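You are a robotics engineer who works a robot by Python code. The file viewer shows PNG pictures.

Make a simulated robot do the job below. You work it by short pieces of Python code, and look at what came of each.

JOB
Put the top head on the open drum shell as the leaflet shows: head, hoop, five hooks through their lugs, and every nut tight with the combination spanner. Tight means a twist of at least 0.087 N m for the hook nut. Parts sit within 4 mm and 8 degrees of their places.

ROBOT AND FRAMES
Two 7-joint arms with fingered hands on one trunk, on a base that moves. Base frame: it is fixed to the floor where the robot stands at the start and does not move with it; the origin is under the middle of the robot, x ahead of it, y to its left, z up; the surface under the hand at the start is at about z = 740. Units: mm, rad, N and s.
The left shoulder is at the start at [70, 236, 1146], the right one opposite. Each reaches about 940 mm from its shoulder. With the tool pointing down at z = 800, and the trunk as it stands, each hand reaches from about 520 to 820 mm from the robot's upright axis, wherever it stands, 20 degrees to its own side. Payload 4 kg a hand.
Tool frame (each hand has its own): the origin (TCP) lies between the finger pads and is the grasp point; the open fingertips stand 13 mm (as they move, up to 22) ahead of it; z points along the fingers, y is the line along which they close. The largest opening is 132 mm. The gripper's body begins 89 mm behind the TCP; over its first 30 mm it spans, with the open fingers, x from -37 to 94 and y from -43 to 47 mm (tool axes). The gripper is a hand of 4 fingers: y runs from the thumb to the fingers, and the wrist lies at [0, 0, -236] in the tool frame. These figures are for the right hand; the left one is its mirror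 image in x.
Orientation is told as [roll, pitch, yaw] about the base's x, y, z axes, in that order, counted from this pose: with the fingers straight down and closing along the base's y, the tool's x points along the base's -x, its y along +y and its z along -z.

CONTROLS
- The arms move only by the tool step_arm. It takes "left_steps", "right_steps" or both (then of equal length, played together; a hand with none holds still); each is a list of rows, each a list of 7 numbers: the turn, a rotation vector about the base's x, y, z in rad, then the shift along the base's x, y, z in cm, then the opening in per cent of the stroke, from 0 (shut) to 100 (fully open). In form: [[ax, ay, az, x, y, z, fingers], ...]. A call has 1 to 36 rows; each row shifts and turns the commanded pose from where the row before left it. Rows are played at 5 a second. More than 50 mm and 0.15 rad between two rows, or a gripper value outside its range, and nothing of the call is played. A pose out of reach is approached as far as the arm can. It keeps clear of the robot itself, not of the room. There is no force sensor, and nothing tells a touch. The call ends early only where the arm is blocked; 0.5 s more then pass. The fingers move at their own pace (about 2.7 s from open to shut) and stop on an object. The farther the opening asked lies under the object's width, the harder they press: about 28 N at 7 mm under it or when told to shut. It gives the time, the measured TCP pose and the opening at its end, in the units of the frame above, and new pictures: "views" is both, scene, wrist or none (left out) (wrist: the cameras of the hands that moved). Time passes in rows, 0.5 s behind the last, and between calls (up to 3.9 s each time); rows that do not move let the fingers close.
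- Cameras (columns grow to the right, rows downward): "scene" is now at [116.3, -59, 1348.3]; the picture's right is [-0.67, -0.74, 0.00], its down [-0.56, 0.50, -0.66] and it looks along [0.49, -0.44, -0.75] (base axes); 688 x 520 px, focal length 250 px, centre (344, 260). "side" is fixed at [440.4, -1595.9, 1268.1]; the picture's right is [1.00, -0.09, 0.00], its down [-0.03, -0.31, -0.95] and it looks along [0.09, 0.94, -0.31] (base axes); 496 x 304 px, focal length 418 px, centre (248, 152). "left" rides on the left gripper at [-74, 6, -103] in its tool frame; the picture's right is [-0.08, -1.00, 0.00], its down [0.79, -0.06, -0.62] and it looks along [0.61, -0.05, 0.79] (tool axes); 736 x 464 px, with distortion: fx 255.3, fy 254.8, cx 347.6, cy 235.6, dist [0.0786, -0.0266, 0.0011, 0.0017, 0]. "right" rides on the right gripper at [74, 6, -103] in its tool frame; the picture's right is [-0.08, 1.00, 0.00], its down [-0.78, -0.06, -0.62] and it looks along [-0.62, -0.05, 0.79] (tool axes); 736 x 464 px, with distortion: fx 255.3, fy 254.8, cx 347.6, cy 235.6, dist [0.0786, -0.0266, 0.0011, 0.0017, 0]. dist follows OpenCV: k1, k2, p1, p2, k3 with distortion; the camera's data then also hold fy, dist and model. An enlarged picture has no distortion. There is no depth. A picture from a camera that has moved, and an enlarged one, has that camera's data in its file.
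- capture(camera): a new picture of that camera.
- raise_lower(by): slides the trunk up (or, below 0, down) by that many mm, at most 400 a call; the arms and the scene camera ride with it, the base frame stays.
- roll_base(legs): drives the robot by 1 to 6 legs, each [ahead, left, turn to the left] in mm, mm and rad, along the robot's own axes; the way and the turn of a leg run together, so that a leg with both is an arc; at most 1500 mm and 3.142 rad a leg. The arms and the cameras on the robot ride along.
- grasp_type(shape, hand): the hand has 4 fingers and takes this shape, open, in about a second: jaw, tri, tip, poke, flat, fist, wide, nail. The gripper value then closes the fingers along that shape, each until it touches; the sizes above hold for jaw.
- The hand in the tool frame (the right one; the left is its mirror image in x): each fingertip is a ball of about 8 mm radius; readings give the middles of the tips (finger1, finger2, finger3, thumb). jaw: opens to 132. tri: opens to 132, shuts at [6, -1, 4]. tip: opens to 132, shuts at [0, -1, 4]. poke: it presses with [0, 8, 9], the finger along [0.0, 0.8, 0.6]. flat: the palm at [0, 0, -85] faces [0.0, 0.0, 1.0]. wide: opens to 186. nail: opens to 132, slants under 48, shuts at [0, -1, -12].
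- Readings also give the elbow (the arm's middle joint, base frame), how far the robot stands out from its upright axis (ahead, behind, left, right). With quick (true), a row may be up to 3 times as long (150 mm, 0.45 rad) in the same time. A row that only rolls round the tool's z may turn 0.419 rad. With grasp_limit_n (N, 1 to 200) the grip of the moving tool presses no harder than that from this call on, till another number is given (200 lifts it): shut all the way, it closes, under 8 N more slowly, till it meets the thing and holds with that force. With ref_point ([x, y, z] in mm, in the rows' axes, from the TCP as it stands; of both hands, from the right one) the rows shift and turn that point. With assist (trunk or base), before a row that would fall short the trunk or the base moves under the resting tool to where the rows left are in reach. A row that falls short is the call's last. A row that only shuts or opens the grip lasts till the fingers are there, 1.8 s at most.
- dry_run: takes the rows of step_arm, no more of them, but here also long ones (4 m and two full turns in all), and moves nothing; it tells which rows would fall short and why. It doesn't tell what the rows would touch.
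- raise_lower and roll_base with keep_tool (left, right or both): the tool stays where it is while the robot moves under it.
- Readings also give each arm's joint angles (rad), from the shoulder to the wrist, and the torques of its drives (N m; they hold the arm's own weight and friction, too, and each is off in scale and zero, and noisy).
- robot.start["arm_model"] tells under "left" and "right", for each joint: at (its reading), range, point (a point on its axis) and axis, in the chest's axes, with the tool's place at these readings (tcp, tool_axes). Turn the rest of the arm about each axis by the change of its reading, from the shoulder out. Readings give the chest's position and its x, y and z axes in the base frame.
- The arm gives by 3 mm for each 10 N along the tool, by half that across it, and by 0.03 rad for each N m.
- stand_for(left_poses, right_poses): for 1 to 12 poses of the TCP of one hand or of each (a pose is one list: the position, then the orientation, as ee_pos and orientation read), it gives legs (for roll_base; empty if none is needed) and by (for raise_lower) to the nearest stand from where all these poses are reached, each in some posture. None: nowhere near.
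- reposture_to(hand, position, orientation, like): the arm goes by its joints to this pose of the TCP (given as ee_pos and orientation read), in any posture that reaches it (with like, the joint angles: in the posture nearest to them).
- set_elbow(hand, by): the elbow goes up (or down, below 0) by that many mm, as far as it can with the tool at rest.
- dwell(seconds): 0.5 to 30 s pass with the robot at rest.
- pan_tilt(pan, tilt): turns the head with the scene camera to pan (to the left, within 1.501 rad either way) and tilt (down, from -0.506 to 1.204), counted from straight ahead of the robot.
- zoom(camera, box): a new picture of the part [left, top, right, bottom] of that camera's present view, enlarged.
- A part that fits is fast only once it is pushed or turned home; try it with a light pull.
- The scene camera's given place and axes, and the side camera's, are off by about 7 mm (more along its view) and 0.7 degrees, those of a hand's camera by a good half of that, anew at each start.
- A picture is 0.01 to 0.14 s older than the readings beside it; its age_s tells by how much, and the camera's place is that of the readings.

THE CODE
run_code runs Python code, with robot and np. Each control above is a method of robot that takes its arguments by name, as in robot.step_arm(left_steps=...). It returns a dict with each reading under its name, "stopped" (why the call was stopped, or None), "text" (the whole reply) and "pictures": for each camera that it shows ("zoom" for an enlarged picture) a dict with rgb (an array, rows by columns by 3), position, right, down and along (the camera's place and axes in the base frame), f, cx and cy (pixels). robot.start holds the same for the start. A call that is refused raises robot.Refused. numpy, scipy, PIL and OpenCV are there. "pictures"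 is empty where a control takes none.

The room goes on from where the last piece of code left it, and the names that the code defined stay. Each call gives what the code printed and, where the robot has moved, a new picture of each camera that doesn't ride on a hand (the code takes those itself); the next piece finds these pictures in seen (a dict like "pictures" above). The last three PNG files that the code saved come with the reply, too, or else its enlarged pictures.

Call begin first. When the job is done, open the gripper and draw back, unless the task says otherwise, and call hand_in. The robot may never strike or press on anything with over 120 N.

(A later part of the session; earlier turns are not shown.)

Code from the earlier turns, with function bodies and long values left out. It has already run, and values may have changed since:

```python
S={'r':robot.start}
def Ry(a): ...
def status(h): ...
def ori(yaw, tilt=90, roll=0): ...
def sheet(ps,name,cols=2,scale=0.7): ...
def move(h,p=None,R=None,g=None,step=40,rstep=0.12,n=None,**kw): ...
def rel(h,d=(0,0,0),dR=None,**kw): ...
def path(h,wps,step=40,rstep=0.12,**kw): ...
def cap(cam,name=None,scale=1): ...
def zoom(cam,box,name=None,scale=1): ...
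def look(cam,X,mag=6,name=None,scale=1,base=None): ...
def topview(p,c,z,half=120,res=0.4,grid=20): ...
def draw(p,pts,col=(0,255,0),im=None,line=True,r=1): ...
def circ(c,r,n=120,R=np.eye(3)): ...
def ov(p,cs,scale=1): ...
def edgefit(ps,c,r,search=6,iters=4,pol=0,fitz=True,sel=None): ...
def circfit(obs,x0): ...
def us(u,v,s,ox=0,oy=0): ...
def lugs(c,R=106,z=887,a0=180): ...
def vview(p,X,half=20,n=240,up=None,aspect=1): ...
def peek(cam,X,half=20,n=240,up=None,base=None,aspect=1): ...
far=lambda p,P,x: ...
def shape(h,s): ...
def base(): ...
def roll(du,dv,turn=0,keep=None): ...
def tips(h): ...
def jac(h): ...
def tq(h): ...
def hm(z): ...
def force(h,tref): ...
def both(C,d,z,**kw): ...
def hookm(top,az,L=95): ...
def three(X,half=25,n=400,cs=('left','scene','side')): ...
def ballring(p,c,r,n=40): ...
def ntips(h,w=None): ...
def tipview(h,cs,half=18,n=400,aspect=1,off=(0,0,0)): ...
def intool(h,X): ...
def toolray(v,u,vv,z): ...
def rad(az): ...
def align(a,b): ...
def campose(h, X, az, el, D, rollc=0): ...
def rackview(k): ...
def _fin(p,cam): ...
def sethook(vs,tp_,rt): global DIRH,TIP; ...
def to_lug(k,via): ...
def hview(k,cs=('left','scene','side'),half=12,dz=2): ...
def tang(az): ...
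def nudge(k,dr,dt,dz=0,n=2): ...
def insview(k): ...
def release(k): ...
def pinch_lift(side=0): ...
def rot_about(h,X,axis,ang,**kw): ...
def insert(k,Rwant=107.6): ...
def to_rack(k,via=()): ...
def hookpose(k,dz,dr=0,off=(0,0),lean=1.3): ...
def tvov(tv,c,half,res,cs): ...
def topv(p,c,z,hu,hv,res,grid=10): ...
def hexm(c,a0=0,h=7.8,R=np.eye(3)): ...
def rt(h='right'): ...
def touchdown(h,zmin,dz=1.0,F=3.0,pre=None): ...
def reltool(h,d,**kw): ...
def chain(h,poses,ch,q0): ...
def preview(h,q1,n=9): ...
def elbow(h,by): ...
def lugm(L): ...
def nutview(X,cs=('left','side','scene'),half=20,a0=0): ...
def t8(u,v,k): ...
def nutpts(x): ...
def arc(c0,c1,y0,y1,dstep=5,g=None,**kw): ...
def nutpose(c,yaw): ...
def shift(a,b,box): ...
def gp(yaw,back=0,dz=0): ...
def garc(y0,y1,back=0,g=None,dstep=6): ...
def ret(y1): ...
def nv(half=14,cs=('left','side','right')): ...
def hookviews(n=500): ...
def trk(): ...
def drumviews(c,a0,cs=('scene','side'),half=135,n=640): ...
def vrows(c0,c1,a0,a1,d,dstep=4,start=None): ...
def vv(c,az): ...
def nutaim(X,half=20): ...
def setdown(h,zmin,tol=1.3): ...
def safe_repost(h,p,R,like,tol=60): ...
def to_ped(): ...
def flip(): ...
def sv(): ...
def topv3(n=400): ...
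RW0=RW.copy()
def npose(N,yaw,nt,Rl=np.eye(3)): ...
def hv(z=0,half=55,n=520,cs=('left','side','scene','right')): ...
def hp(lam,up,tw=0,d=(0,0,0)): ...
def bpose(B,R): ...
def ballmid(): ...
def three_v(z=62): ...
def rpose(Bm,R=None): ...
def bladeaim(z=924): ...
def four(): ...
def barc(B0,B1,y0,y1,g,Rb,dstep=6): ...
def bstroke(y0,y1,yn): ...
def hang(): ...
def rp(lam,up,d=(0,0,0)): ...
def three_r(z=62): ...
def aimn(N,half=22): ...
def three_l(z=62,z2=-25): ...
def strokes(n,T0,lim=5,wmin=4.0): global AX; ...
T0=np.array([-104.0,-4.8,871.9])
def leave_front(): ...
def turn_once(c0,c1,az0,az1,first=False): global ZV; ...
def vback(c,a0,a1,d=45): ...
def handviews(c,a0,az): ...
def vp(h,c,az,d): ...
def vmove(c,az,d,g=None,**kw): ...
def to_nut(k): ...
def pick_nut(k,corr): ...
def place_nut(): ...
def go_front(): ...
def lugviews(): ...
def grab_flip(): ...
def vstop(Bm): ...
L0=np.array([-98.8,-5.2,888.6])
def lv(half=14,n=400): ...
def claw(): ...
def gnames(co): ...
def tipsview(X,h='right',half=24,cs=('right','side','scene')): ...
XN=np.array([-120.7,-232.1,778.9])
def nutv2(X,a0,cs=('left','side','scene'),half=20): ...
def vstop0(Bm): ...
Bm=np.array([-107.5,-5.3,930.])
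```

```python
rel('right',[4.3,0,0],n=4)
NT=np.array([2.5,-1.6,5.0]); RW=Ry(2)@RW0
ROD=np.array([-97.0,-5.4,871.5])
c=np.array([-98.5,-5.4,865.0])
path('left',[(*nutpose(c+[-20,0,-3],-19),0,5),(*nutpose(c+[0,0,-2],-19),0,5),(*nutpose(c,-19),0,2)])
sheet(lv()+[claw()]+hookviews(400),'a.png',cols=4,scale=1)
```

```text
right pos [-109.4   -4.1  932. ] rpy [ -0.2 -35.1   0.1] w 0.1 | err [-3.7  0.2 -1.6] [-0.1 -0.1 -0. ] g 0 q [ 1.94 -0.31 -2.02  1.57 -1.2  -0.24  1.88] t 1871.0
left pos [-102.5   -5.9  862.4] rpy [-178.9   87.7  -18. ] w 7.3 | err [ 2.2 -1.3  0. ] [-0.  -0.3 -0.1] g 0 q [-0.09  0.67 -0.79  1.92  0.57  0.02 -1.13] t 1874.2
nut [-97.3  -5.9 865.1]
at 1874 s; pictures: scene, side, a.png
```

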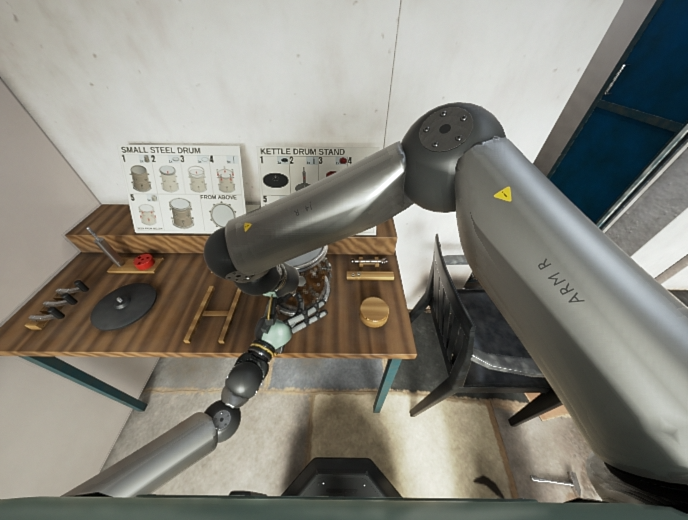

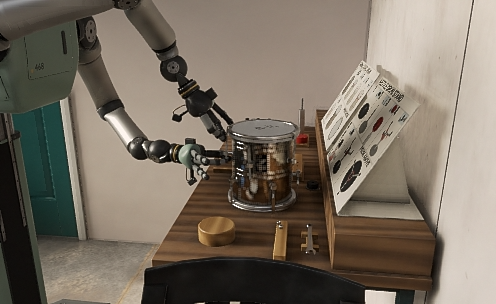

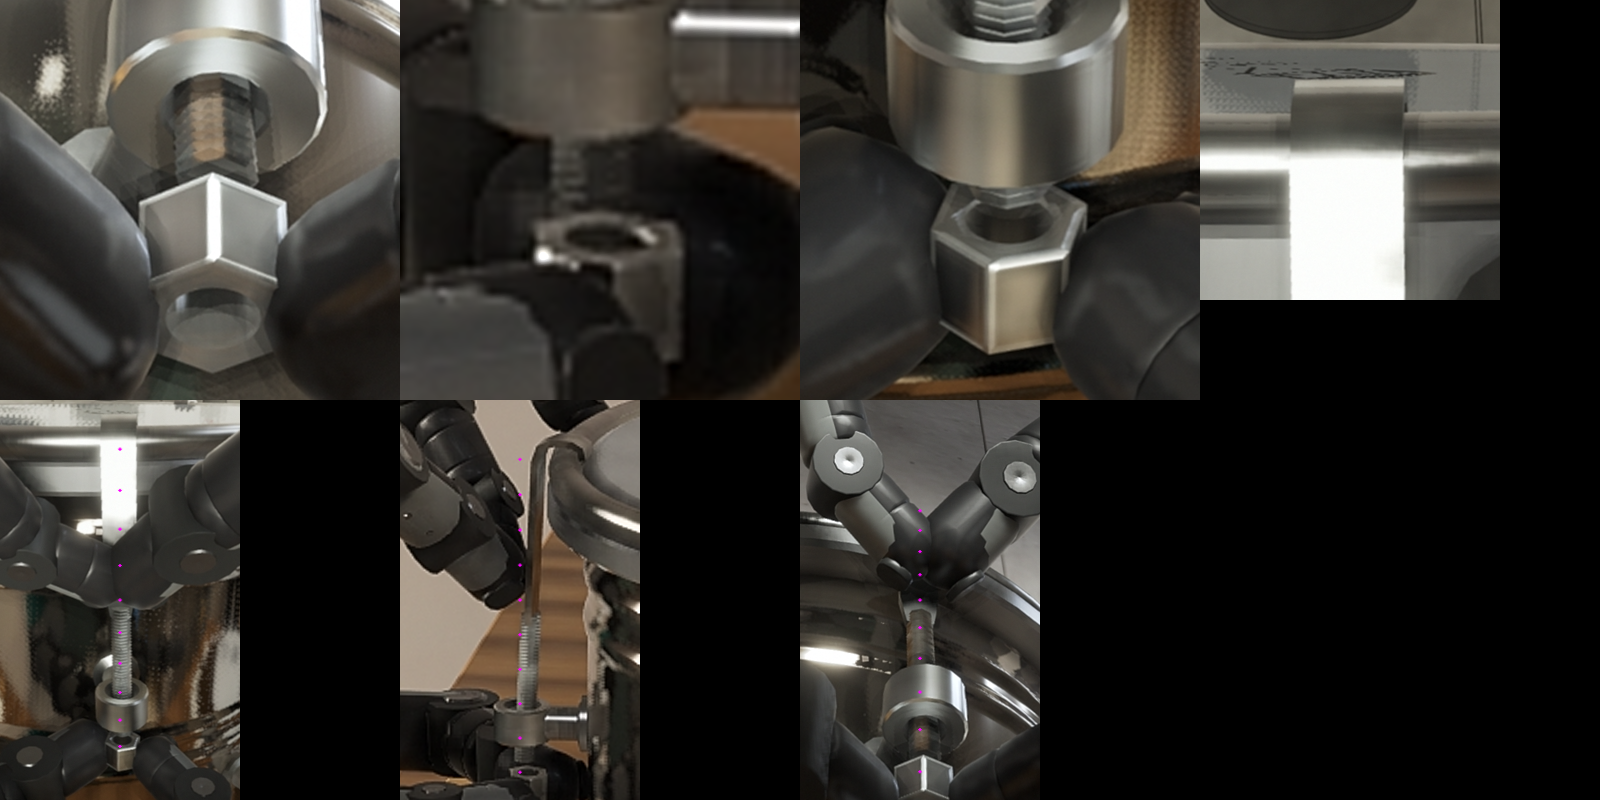

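```python
rel('right',[2,0,0],n=2)
c=c+[-1.3,0,0.8]
move('left',*nutpose(c,-19),n=2)
sheet(lv()+[claw()]+hookviews(400),'a.png',cols=4,scale=1)
```

```text
right pos [-108.3   -3.1  932.4] rpy [ -0.2 -35.    0.2] w 0.1 | err [-4.6  1.2 -1.2] [-0.2  0.   0.1] g 0 q [ 1.94 -0.3  -2.02  1.56 -1.2  -0.23  1.88] t 1874.8
left pos [-104.3   -4.9  862.9] rpy [-179.2   87.8  -18.1] w 7.3 | err [ 1.7 -0.4 -0.3] [-0.  -0.2  0. ] g 0 q [-0.09  0.68 -0.79  1.92  0.57  0.02 -1.13] t 1875.3
nut [-99.1  -5.  865.6]
at 1875 s; pictures: scene, side, a.png
```

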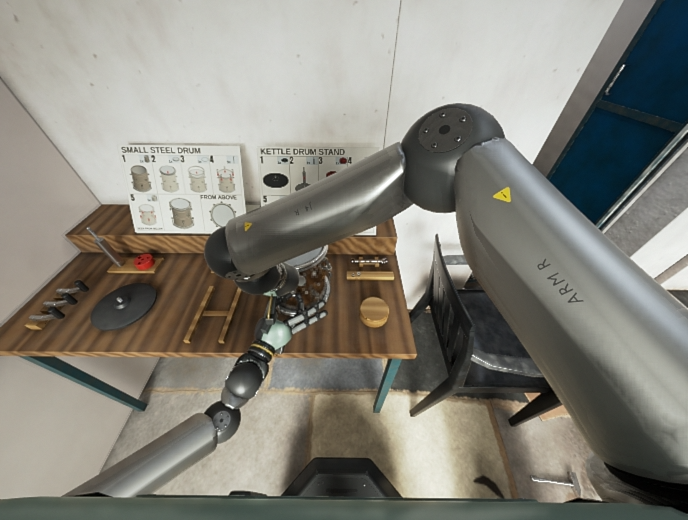

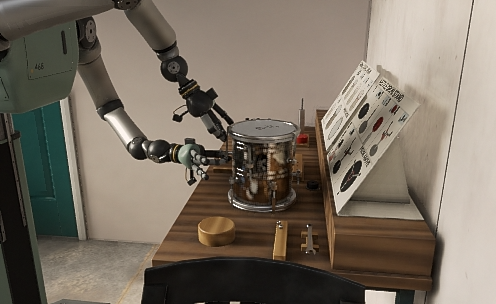

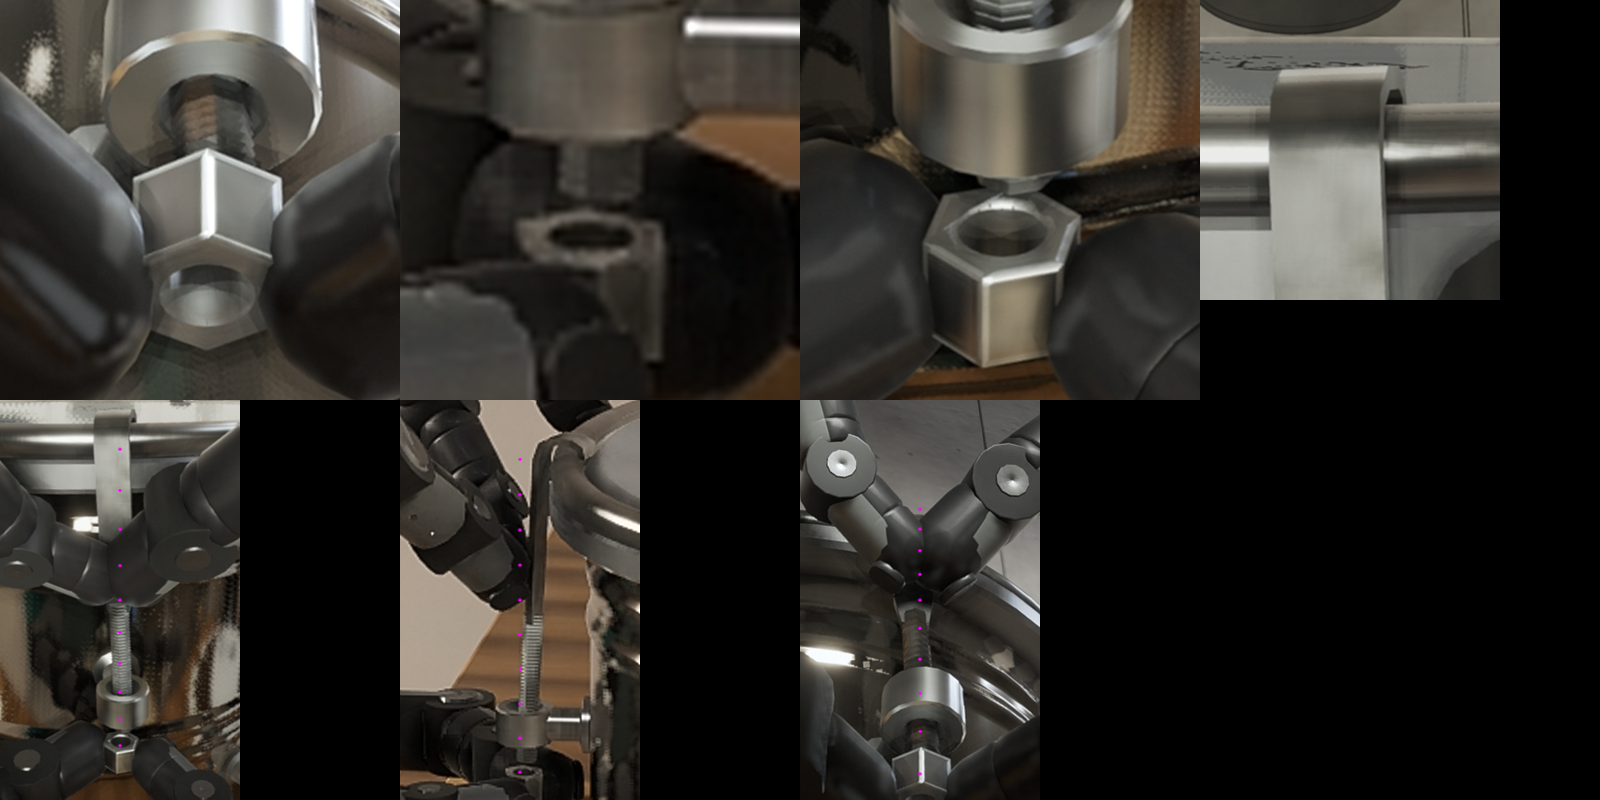

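```python
rel('right',[-2.2,0,0],n=2)
sheet(lv()+[claw()]+hookviews(400),'a.png',cols=4,scale=1)
```

```text
right pos [-108.5   -3.5  932.5] rpy [ -0.2 -35.    0.1] w 0.1 | err [-2.6  0.8 -1.1] [-0.1 -0.   0. ] g 0 q [ 1.94 -0.3  -2.02  1.57 -1.2  -0.24  1.88] t 1876.1
nut [-98.3  -5.6 866.8]
at 1876 s; pictures: scene, side, a.png
```

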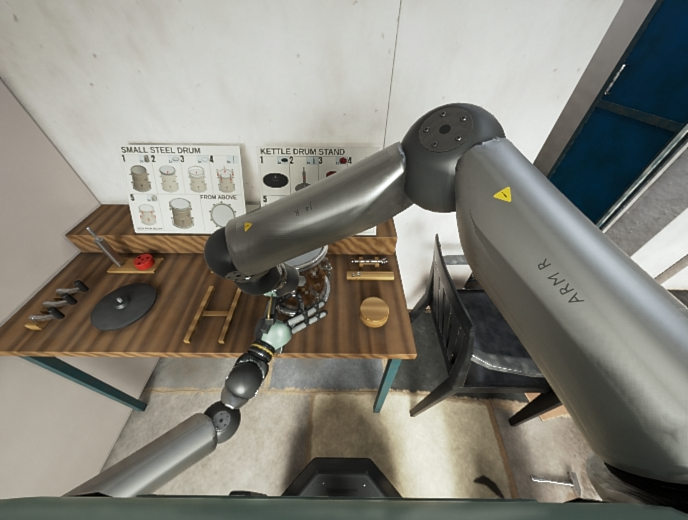

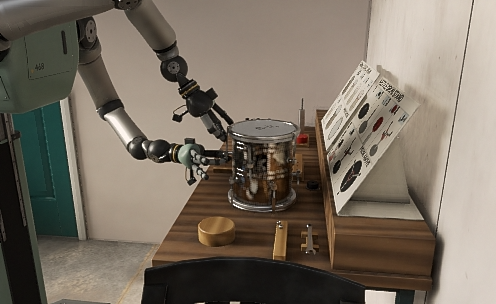

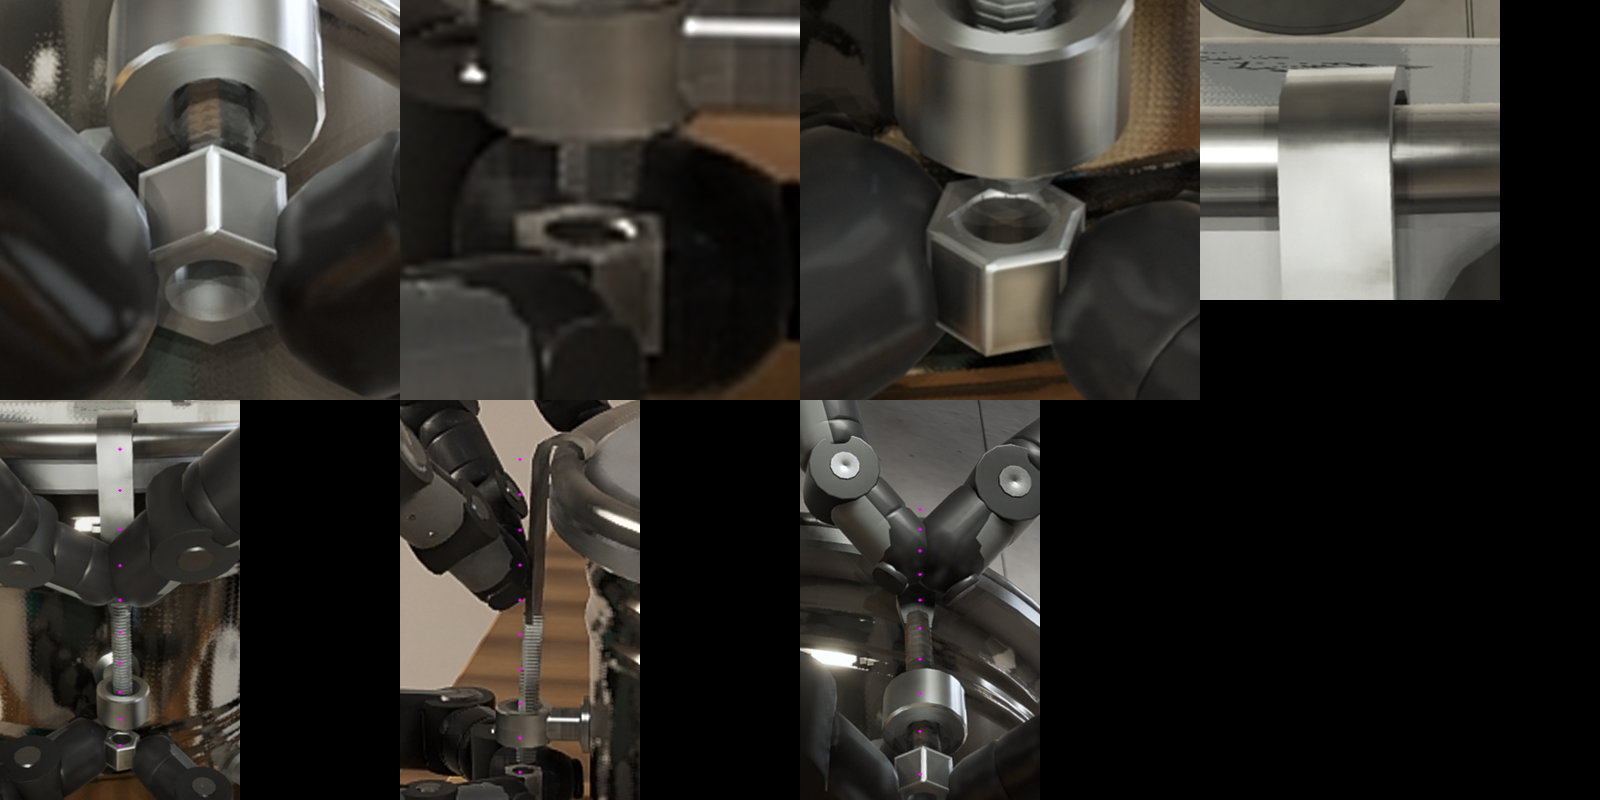

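```python
L0=L0+[0.9,0,0]
c=c+[0.6,-0.1,0]; move('left',*nutpose(c,-19),n=2,q=True)
c=c+[0,0,2.6]; move('left',*nutpose(c,-19),n=3,q=True)
a=lv()+[claw()]
c=c+[0,0,1.6]; move('left',*nutpose(c,-19),n=3)
sheet(a+lv()+[claw()],'a.png',cols=4,scale=1)
```

```text
nut [-98.3  -5.7 868.4]
left pos [-103.5   -5.2  867.6] rpy [-179.3   87.7  -18.3] w 7.3 | err [ 1.8 -0.5  0.2] [-0.1 -0.3 -0. ] g 0 q [-0.09  0.68 -0.79  1.94  0.57  0.   -1.14] t 1878.6
nut [-98.4  -5.3 870.3]
at 1879 s; pictures: scene, side, a.png
```

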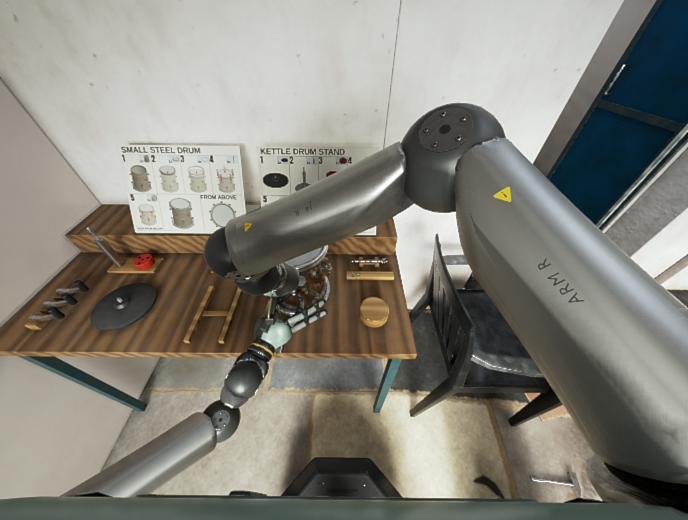

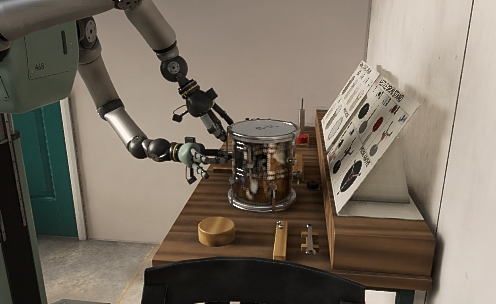

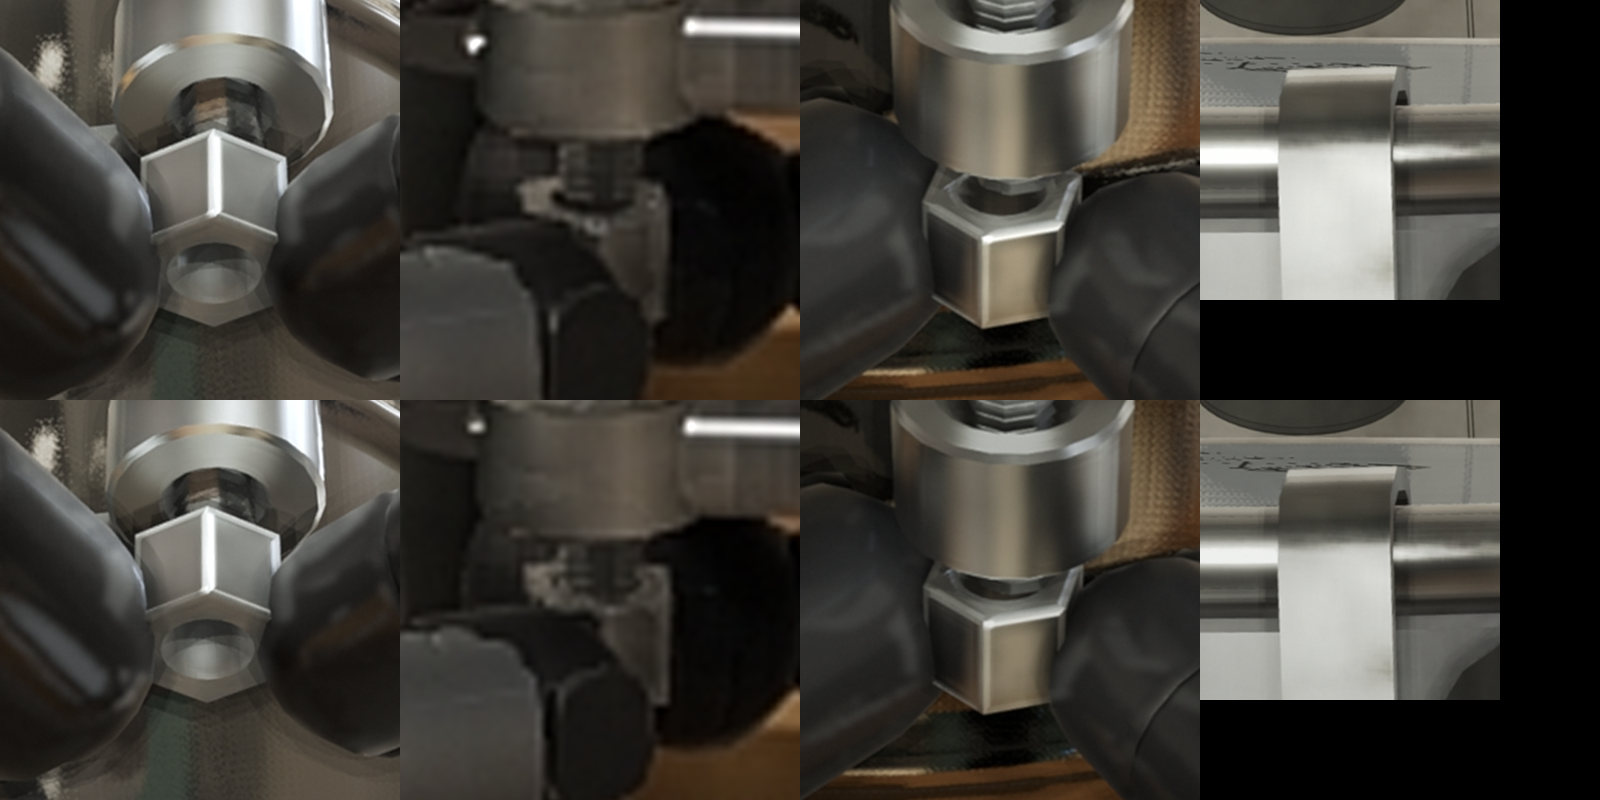

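```python
c=c+[0,0,1.0]; move('left',*nutpose(c,-19),n=2,q=True)
a=lv()+[claw()]
c=c+[0,0,0.8]; move('left',*nutpose(c,-19),n=2)
sheet(a+lv()+[claw()],'a.png',cols=4,scale=1)
```

```text
nut [-99.3  -6.4 871.8]
left pos [-103.4   -5.3  871. ] rpy [-179.    87.9  -18. ] w 7.3 | err [ 1.9 -0.6  1.8] [-0.  -0.1  0. ] g 0 q [-0.09  0.68 -0.79  1.94  0.57  0.   -1.14] t 1879.9
nut [-98.3  -5.3 873.7]
at 1880 s; pictures: scene, side, a.png
```

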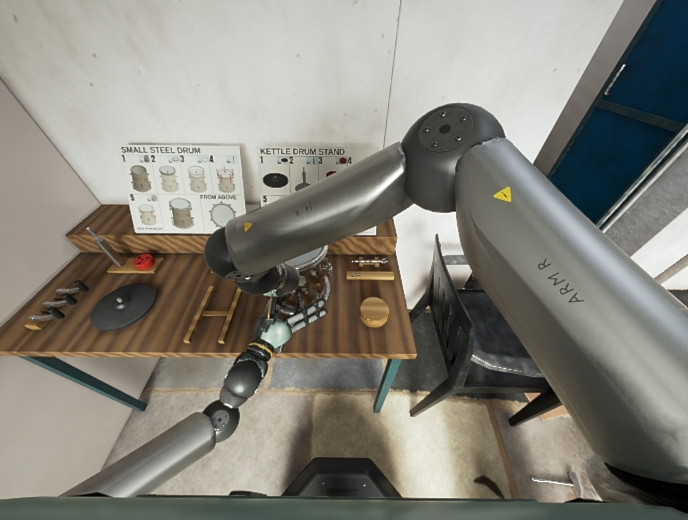

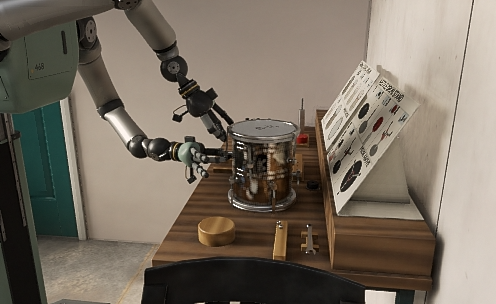

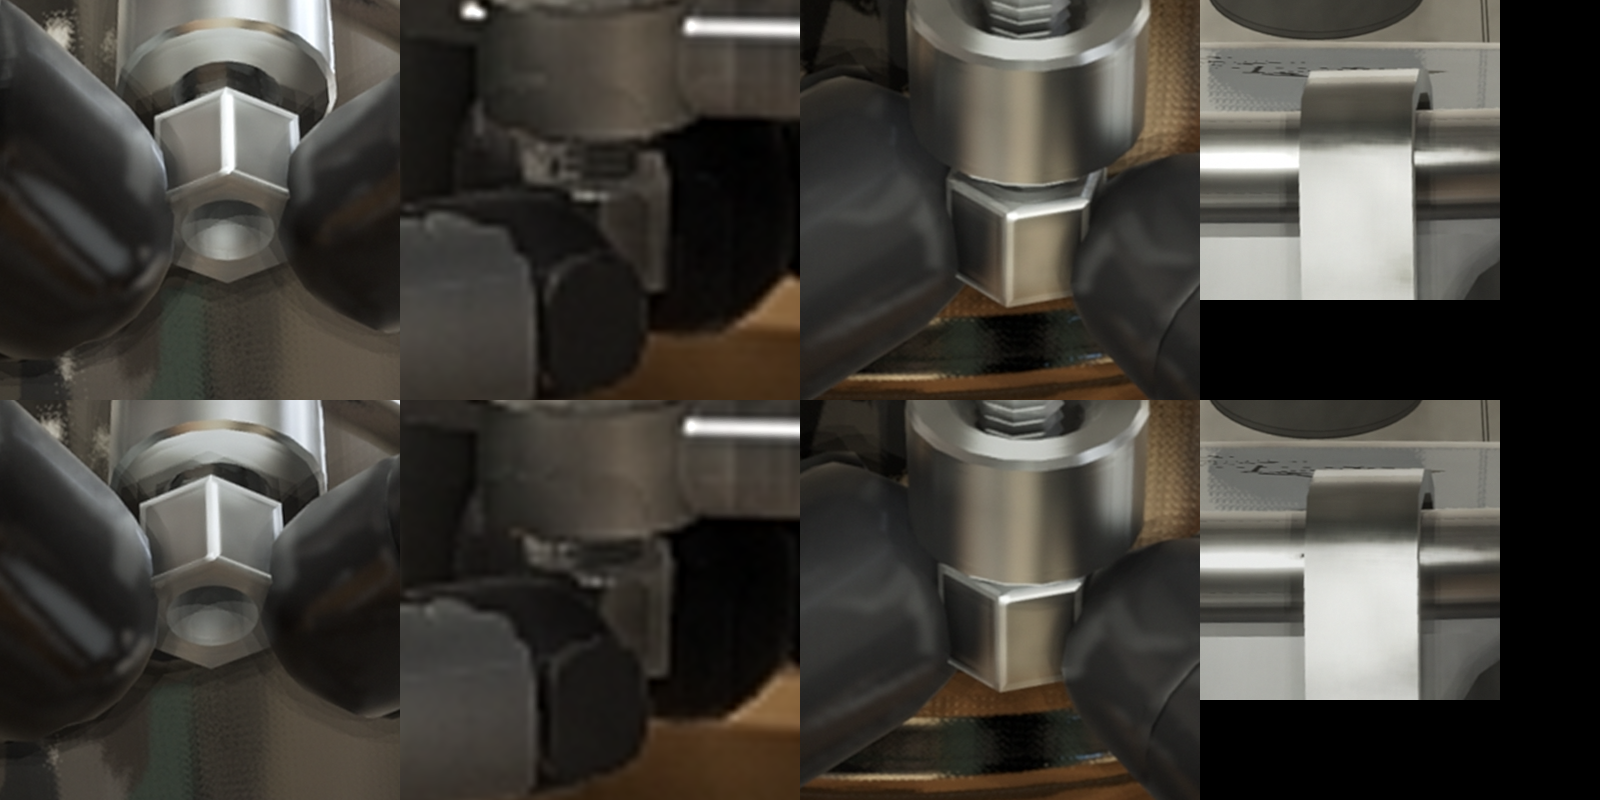

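```python
c1=c+[0,0,-0.6]
arc(c,c1,-19,8); c=c1
status('left')
sheet(lv()+[claw()]+four(),'a.png',cols=4,scale=1)
```

```text
left pos [-103.6   -8.3  869.9] rpy [-173.3   87.9   14.6] w 7.8 | err [ 1.4 -1.7  1.1] [ 0.2 -0.  -0.1] g 0 q [-0.13  0.26 -0.81  1.86  0.97 -0.04 -1.54] t 1881.6
nut [-99.   -6.  872.6]
at 1882 s; pictures: scene, side, a.png
```

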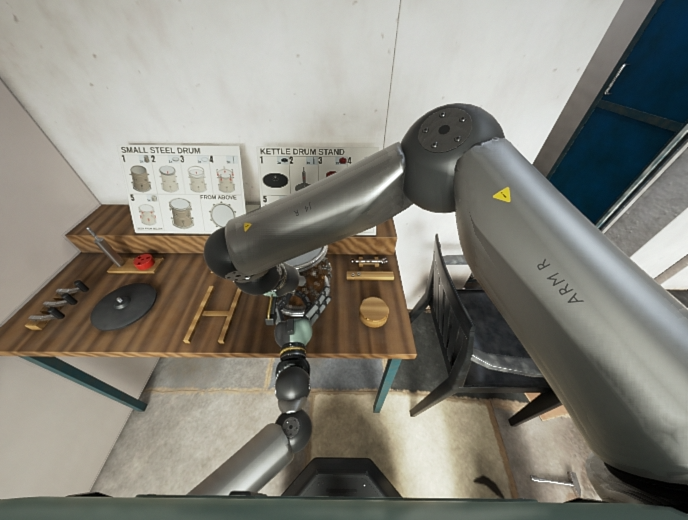

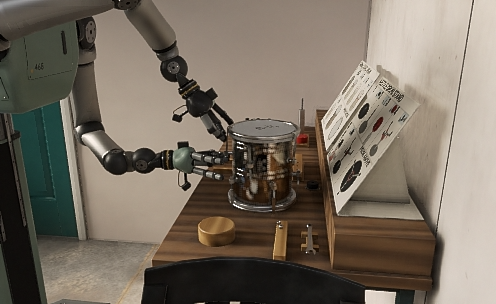

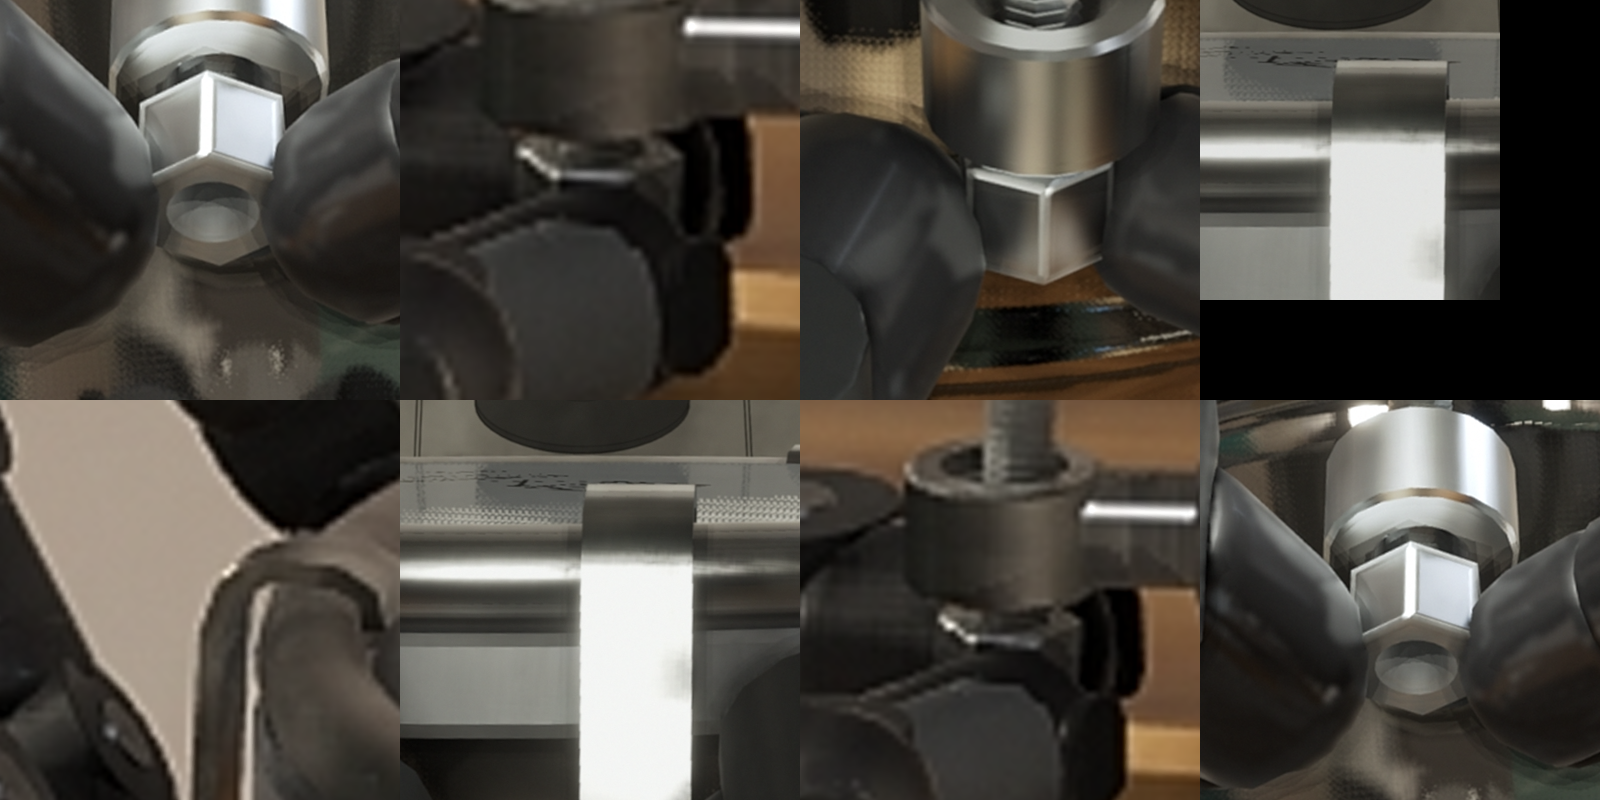

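```python
c1=c+[0,0.3,-0.4]
arc(c,c1,8,35); c=c1
status('left')
sheet(lv()+[claw()]+four(),'a.png',cols=4,scale=1)
```

```text
left pos [-102.1  -10.2  869.1] rpy [-175.7   87.8   39.2] w 7.8 | err [ 1.6 -2.4  0.4] [ 0.2 -0.  -0.1] g 0 q [ 0.04 -0.13 -0.84  1.48  1.45  0.08 -1.62] t 1883.8
nut [-99.   -6.1 871.8]
at 1884 s; pictures: scene, side, a.png
```

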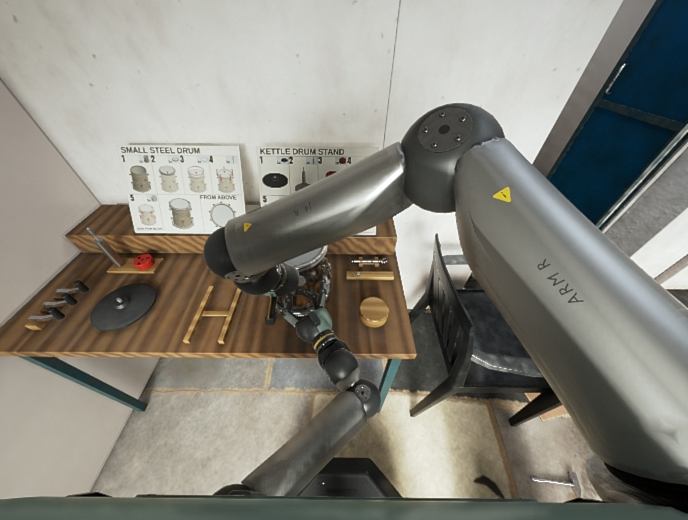

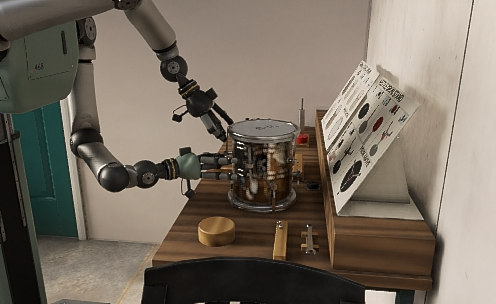

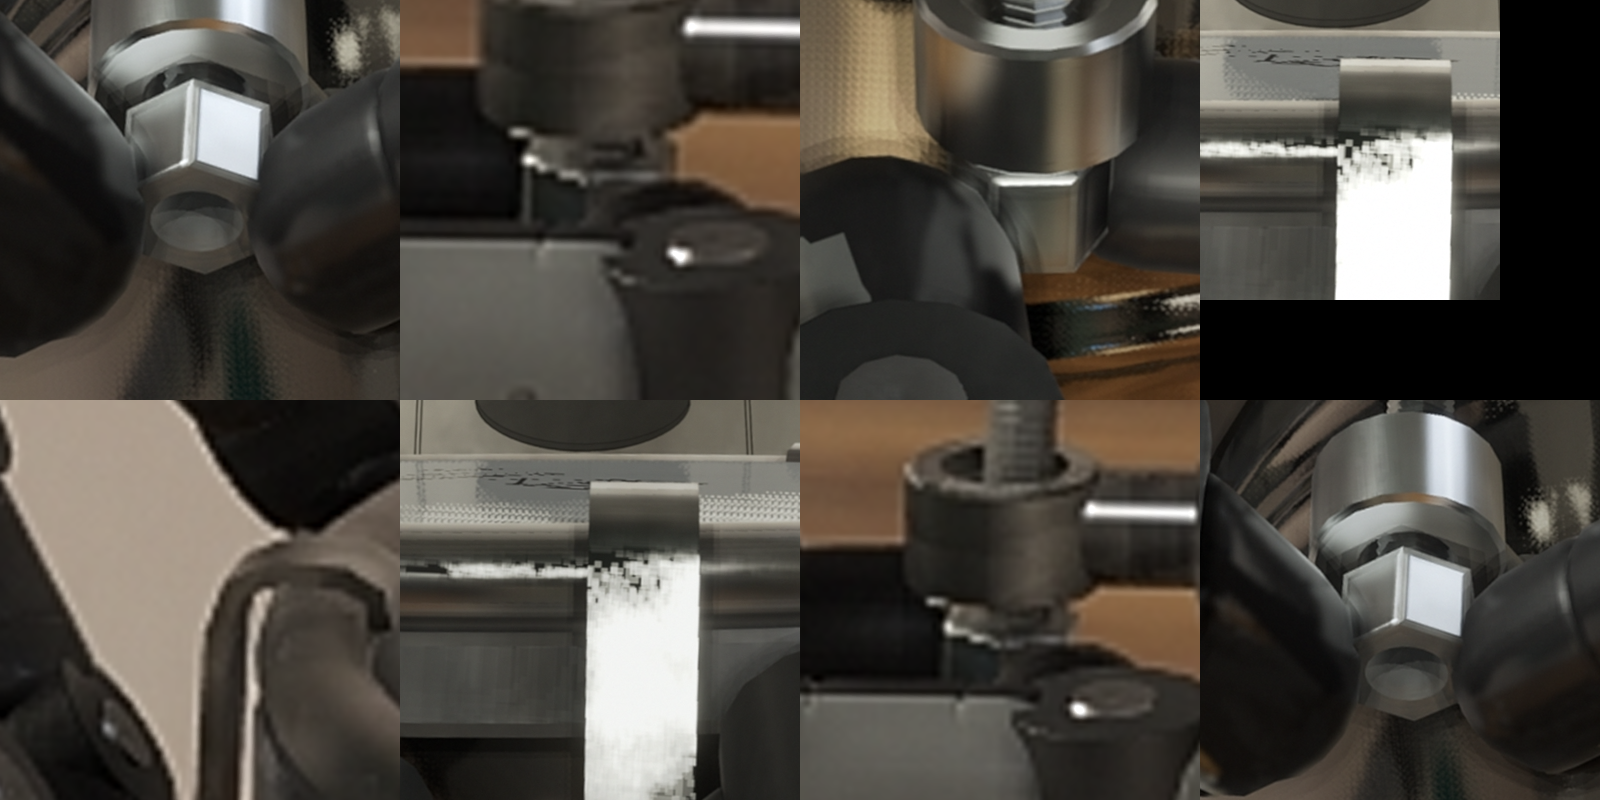

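```python
def sidenut(): return peek('side',L0+[1,0,-13],10,400)
a=[sidenut(),claw()]
c=c+[0,0,-0.7]; move('left',*nutpose(c,35),n=2); a+=[sidenut(),claw()]
c=c+[0,0,-0.7]; move('left',*nutpose(c,35),n=2); a+=[sidenut(),claw()]
sheet(a[0::2]+a[1::2],'a.png',cols=3,scale=1)
```

```text
left pos [-101.5  -10.2  868.5] rpy [-176.8   87.9   38.3] w 7.3 | err [ 2.3 -2.5  0.5] [ 0.2 -0.   0.1] g 0 q [ 0.04 -0.13 -0.84  1.48  1.45  0.08 -1.61] t 1884.5
left pos [-101.9  -10.2  868.2] rpy [-177.3   87.9   37.6] w 7.3 | err [ 1.8 -2.4  0.9] [ 0.1 -0.  -0.1] g 0 q [ 0.04 -0.13 -0.84  1.48  1.45  0.09 -1.61] t 1885.1
at 1885 s; pictures: scene, side, a.png
```

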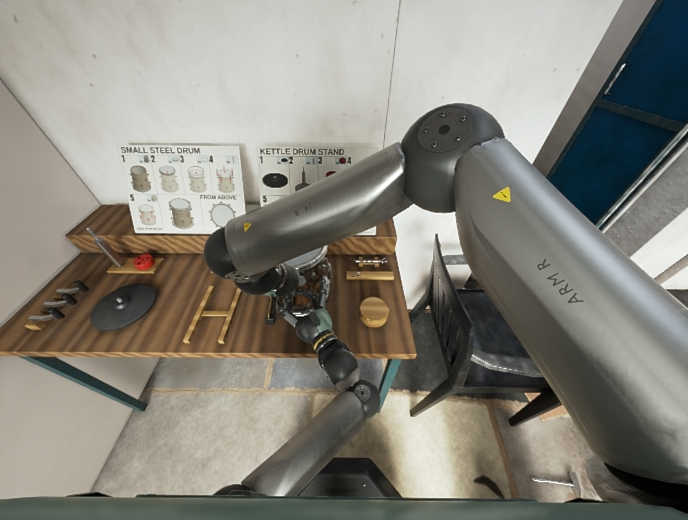

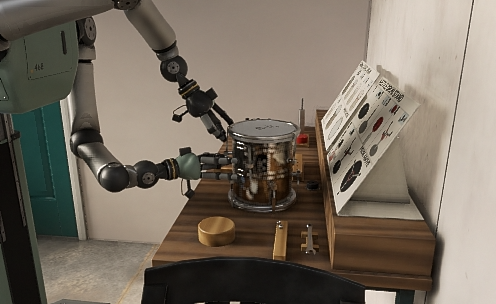

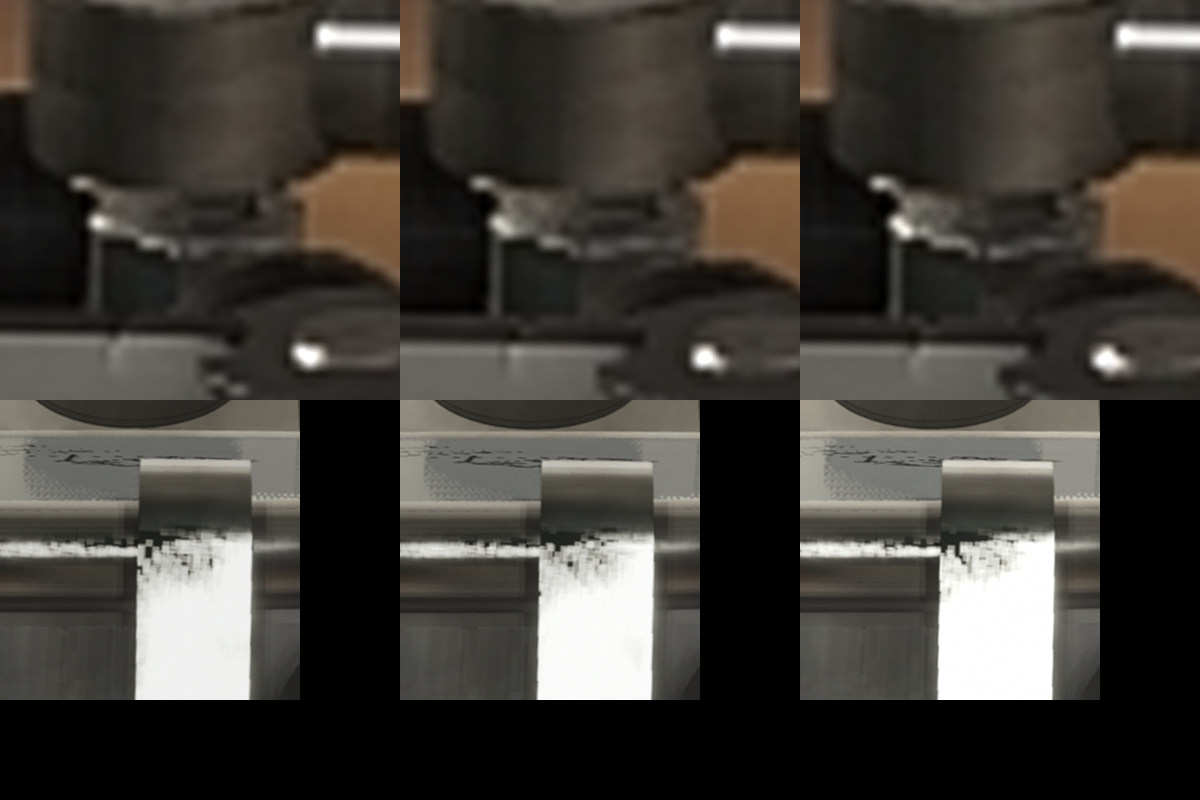

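```python
c=c+[0,0,0.7]; move('left',*nutpose(c,35),n=1,q=True)
move('left',g=12,n=4)
sheet(four(),'a.png',cols=4,scale=1)
```

```text
left pos [-100.9   -9.1  867.4] rpy [-177.3   87.8   37.6] w 14.9 | err [ 2.8 -1.3 -0.6] [ 0.2 -0.1 -0.1] g 12 q [ 0.04 -0.13 -0.84  1.48  1.45  0.09 -1.61] t 1887.4
at 1887 s; pictures: scene, side, a.png
```

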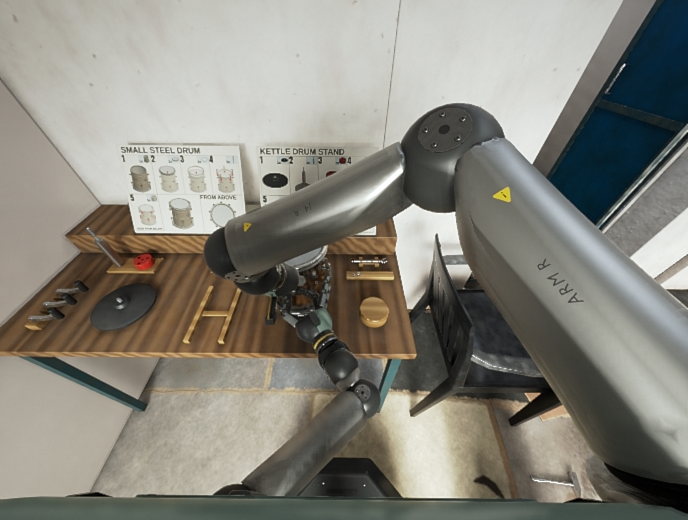

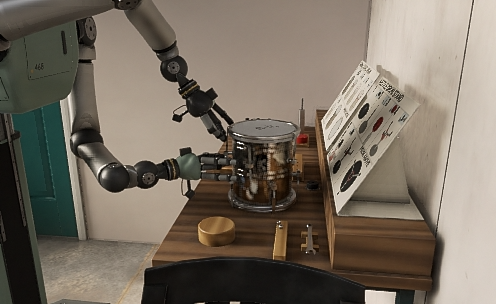

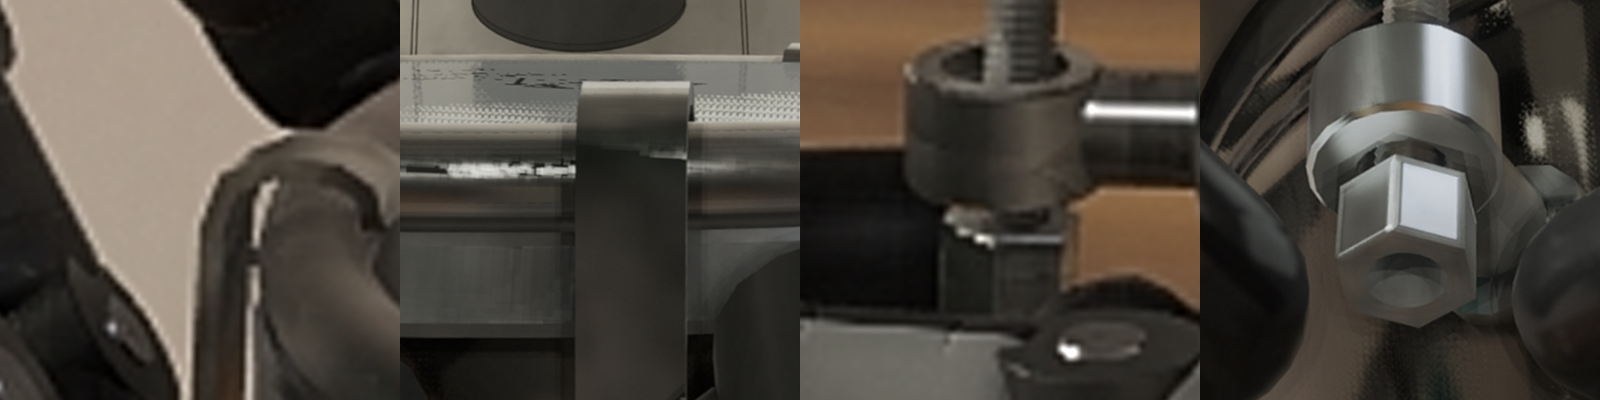

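```python
RW=RW0
AX=np.array([-98.8,-5.2,871.3])
path('left',ret(35),q=True); status('left')
T0=(-102.5,-4.9,871.7)
a=nv()
strokes(4,T0)
sheet(a+[claw()]+nv()+[claw()],'a.png',cols=4,scale=1)
```

```text
Traceback (most recent call last):
  File "code309", line 3, in <module>
    path('left',ret(35),q=True); status('left')
    ~~~~^^^^^^^^^^^^^^^^^^^^^^^
  File "code15", line 33, in path
    return play({h:rows},{h:st},**kw)
  File "code15", line 13, in play
    raise Trouble('dry: '+d['text'][:500])
Trouble: dry: left hand would fall short: row 1 (row 1: the arm would meet the robot's body; short by 4.0 mm and 0.035 rad; another posture of the arm reaches the last pose; with assist the robot looks for a place from which the rows are in reach)
left fingertips at the last pose, as now bent (base frame): [[427.0, -513.0, 846.0], [486.0, -448.0, 871.0], [425.0, -512.0, 892.0], [502.0, -420.0, 871.0]]
at 1887 s; pictures: scene, side
```

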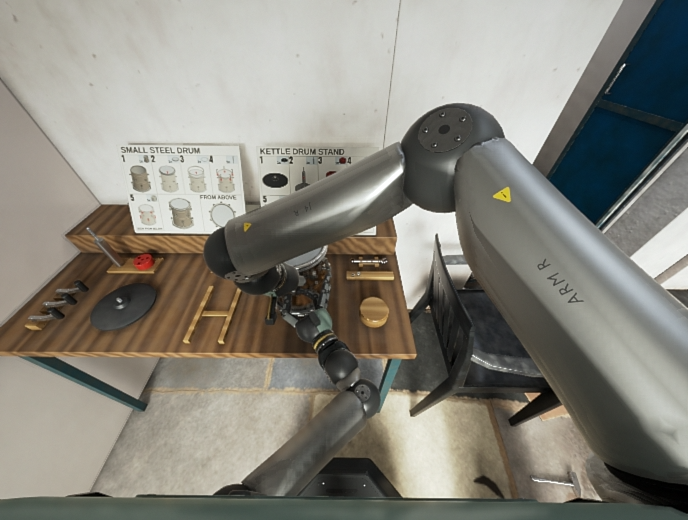

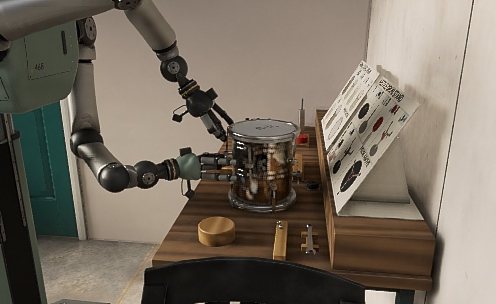

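```python
path('left',[(*gp(30,1,-2),12,1),(*gp(25,3,-1),12,1)]+ret(22),q=True); status('left')
T0=(-102.5,-4.9,871.7)
a=nv()
strokes(4,T0)
sheet(a+[claw()]+nv()+[claw()],'a.png',cols=4,scale=1)
```

```text
left pos [-101.    -6.8  870.4] rpy [178.   85.9 -20.9] w 14.5 | err [ 2.2 -1.7 -0.4] [-0.2 -0.   0.1] g 12 q [-0.06  0.69 -0.83  1.92  0.62  0.04 -1.12] t 1890.3
w [4.9, 8.2, 7.0, 5.0] zend [872.7, 873.2, 870.9, 870.6] mean e [-0.3  0.6  0.6] AX [-99.3  -4.2 873.8]
at 1918 s; pictures: scene, side, a.png
```

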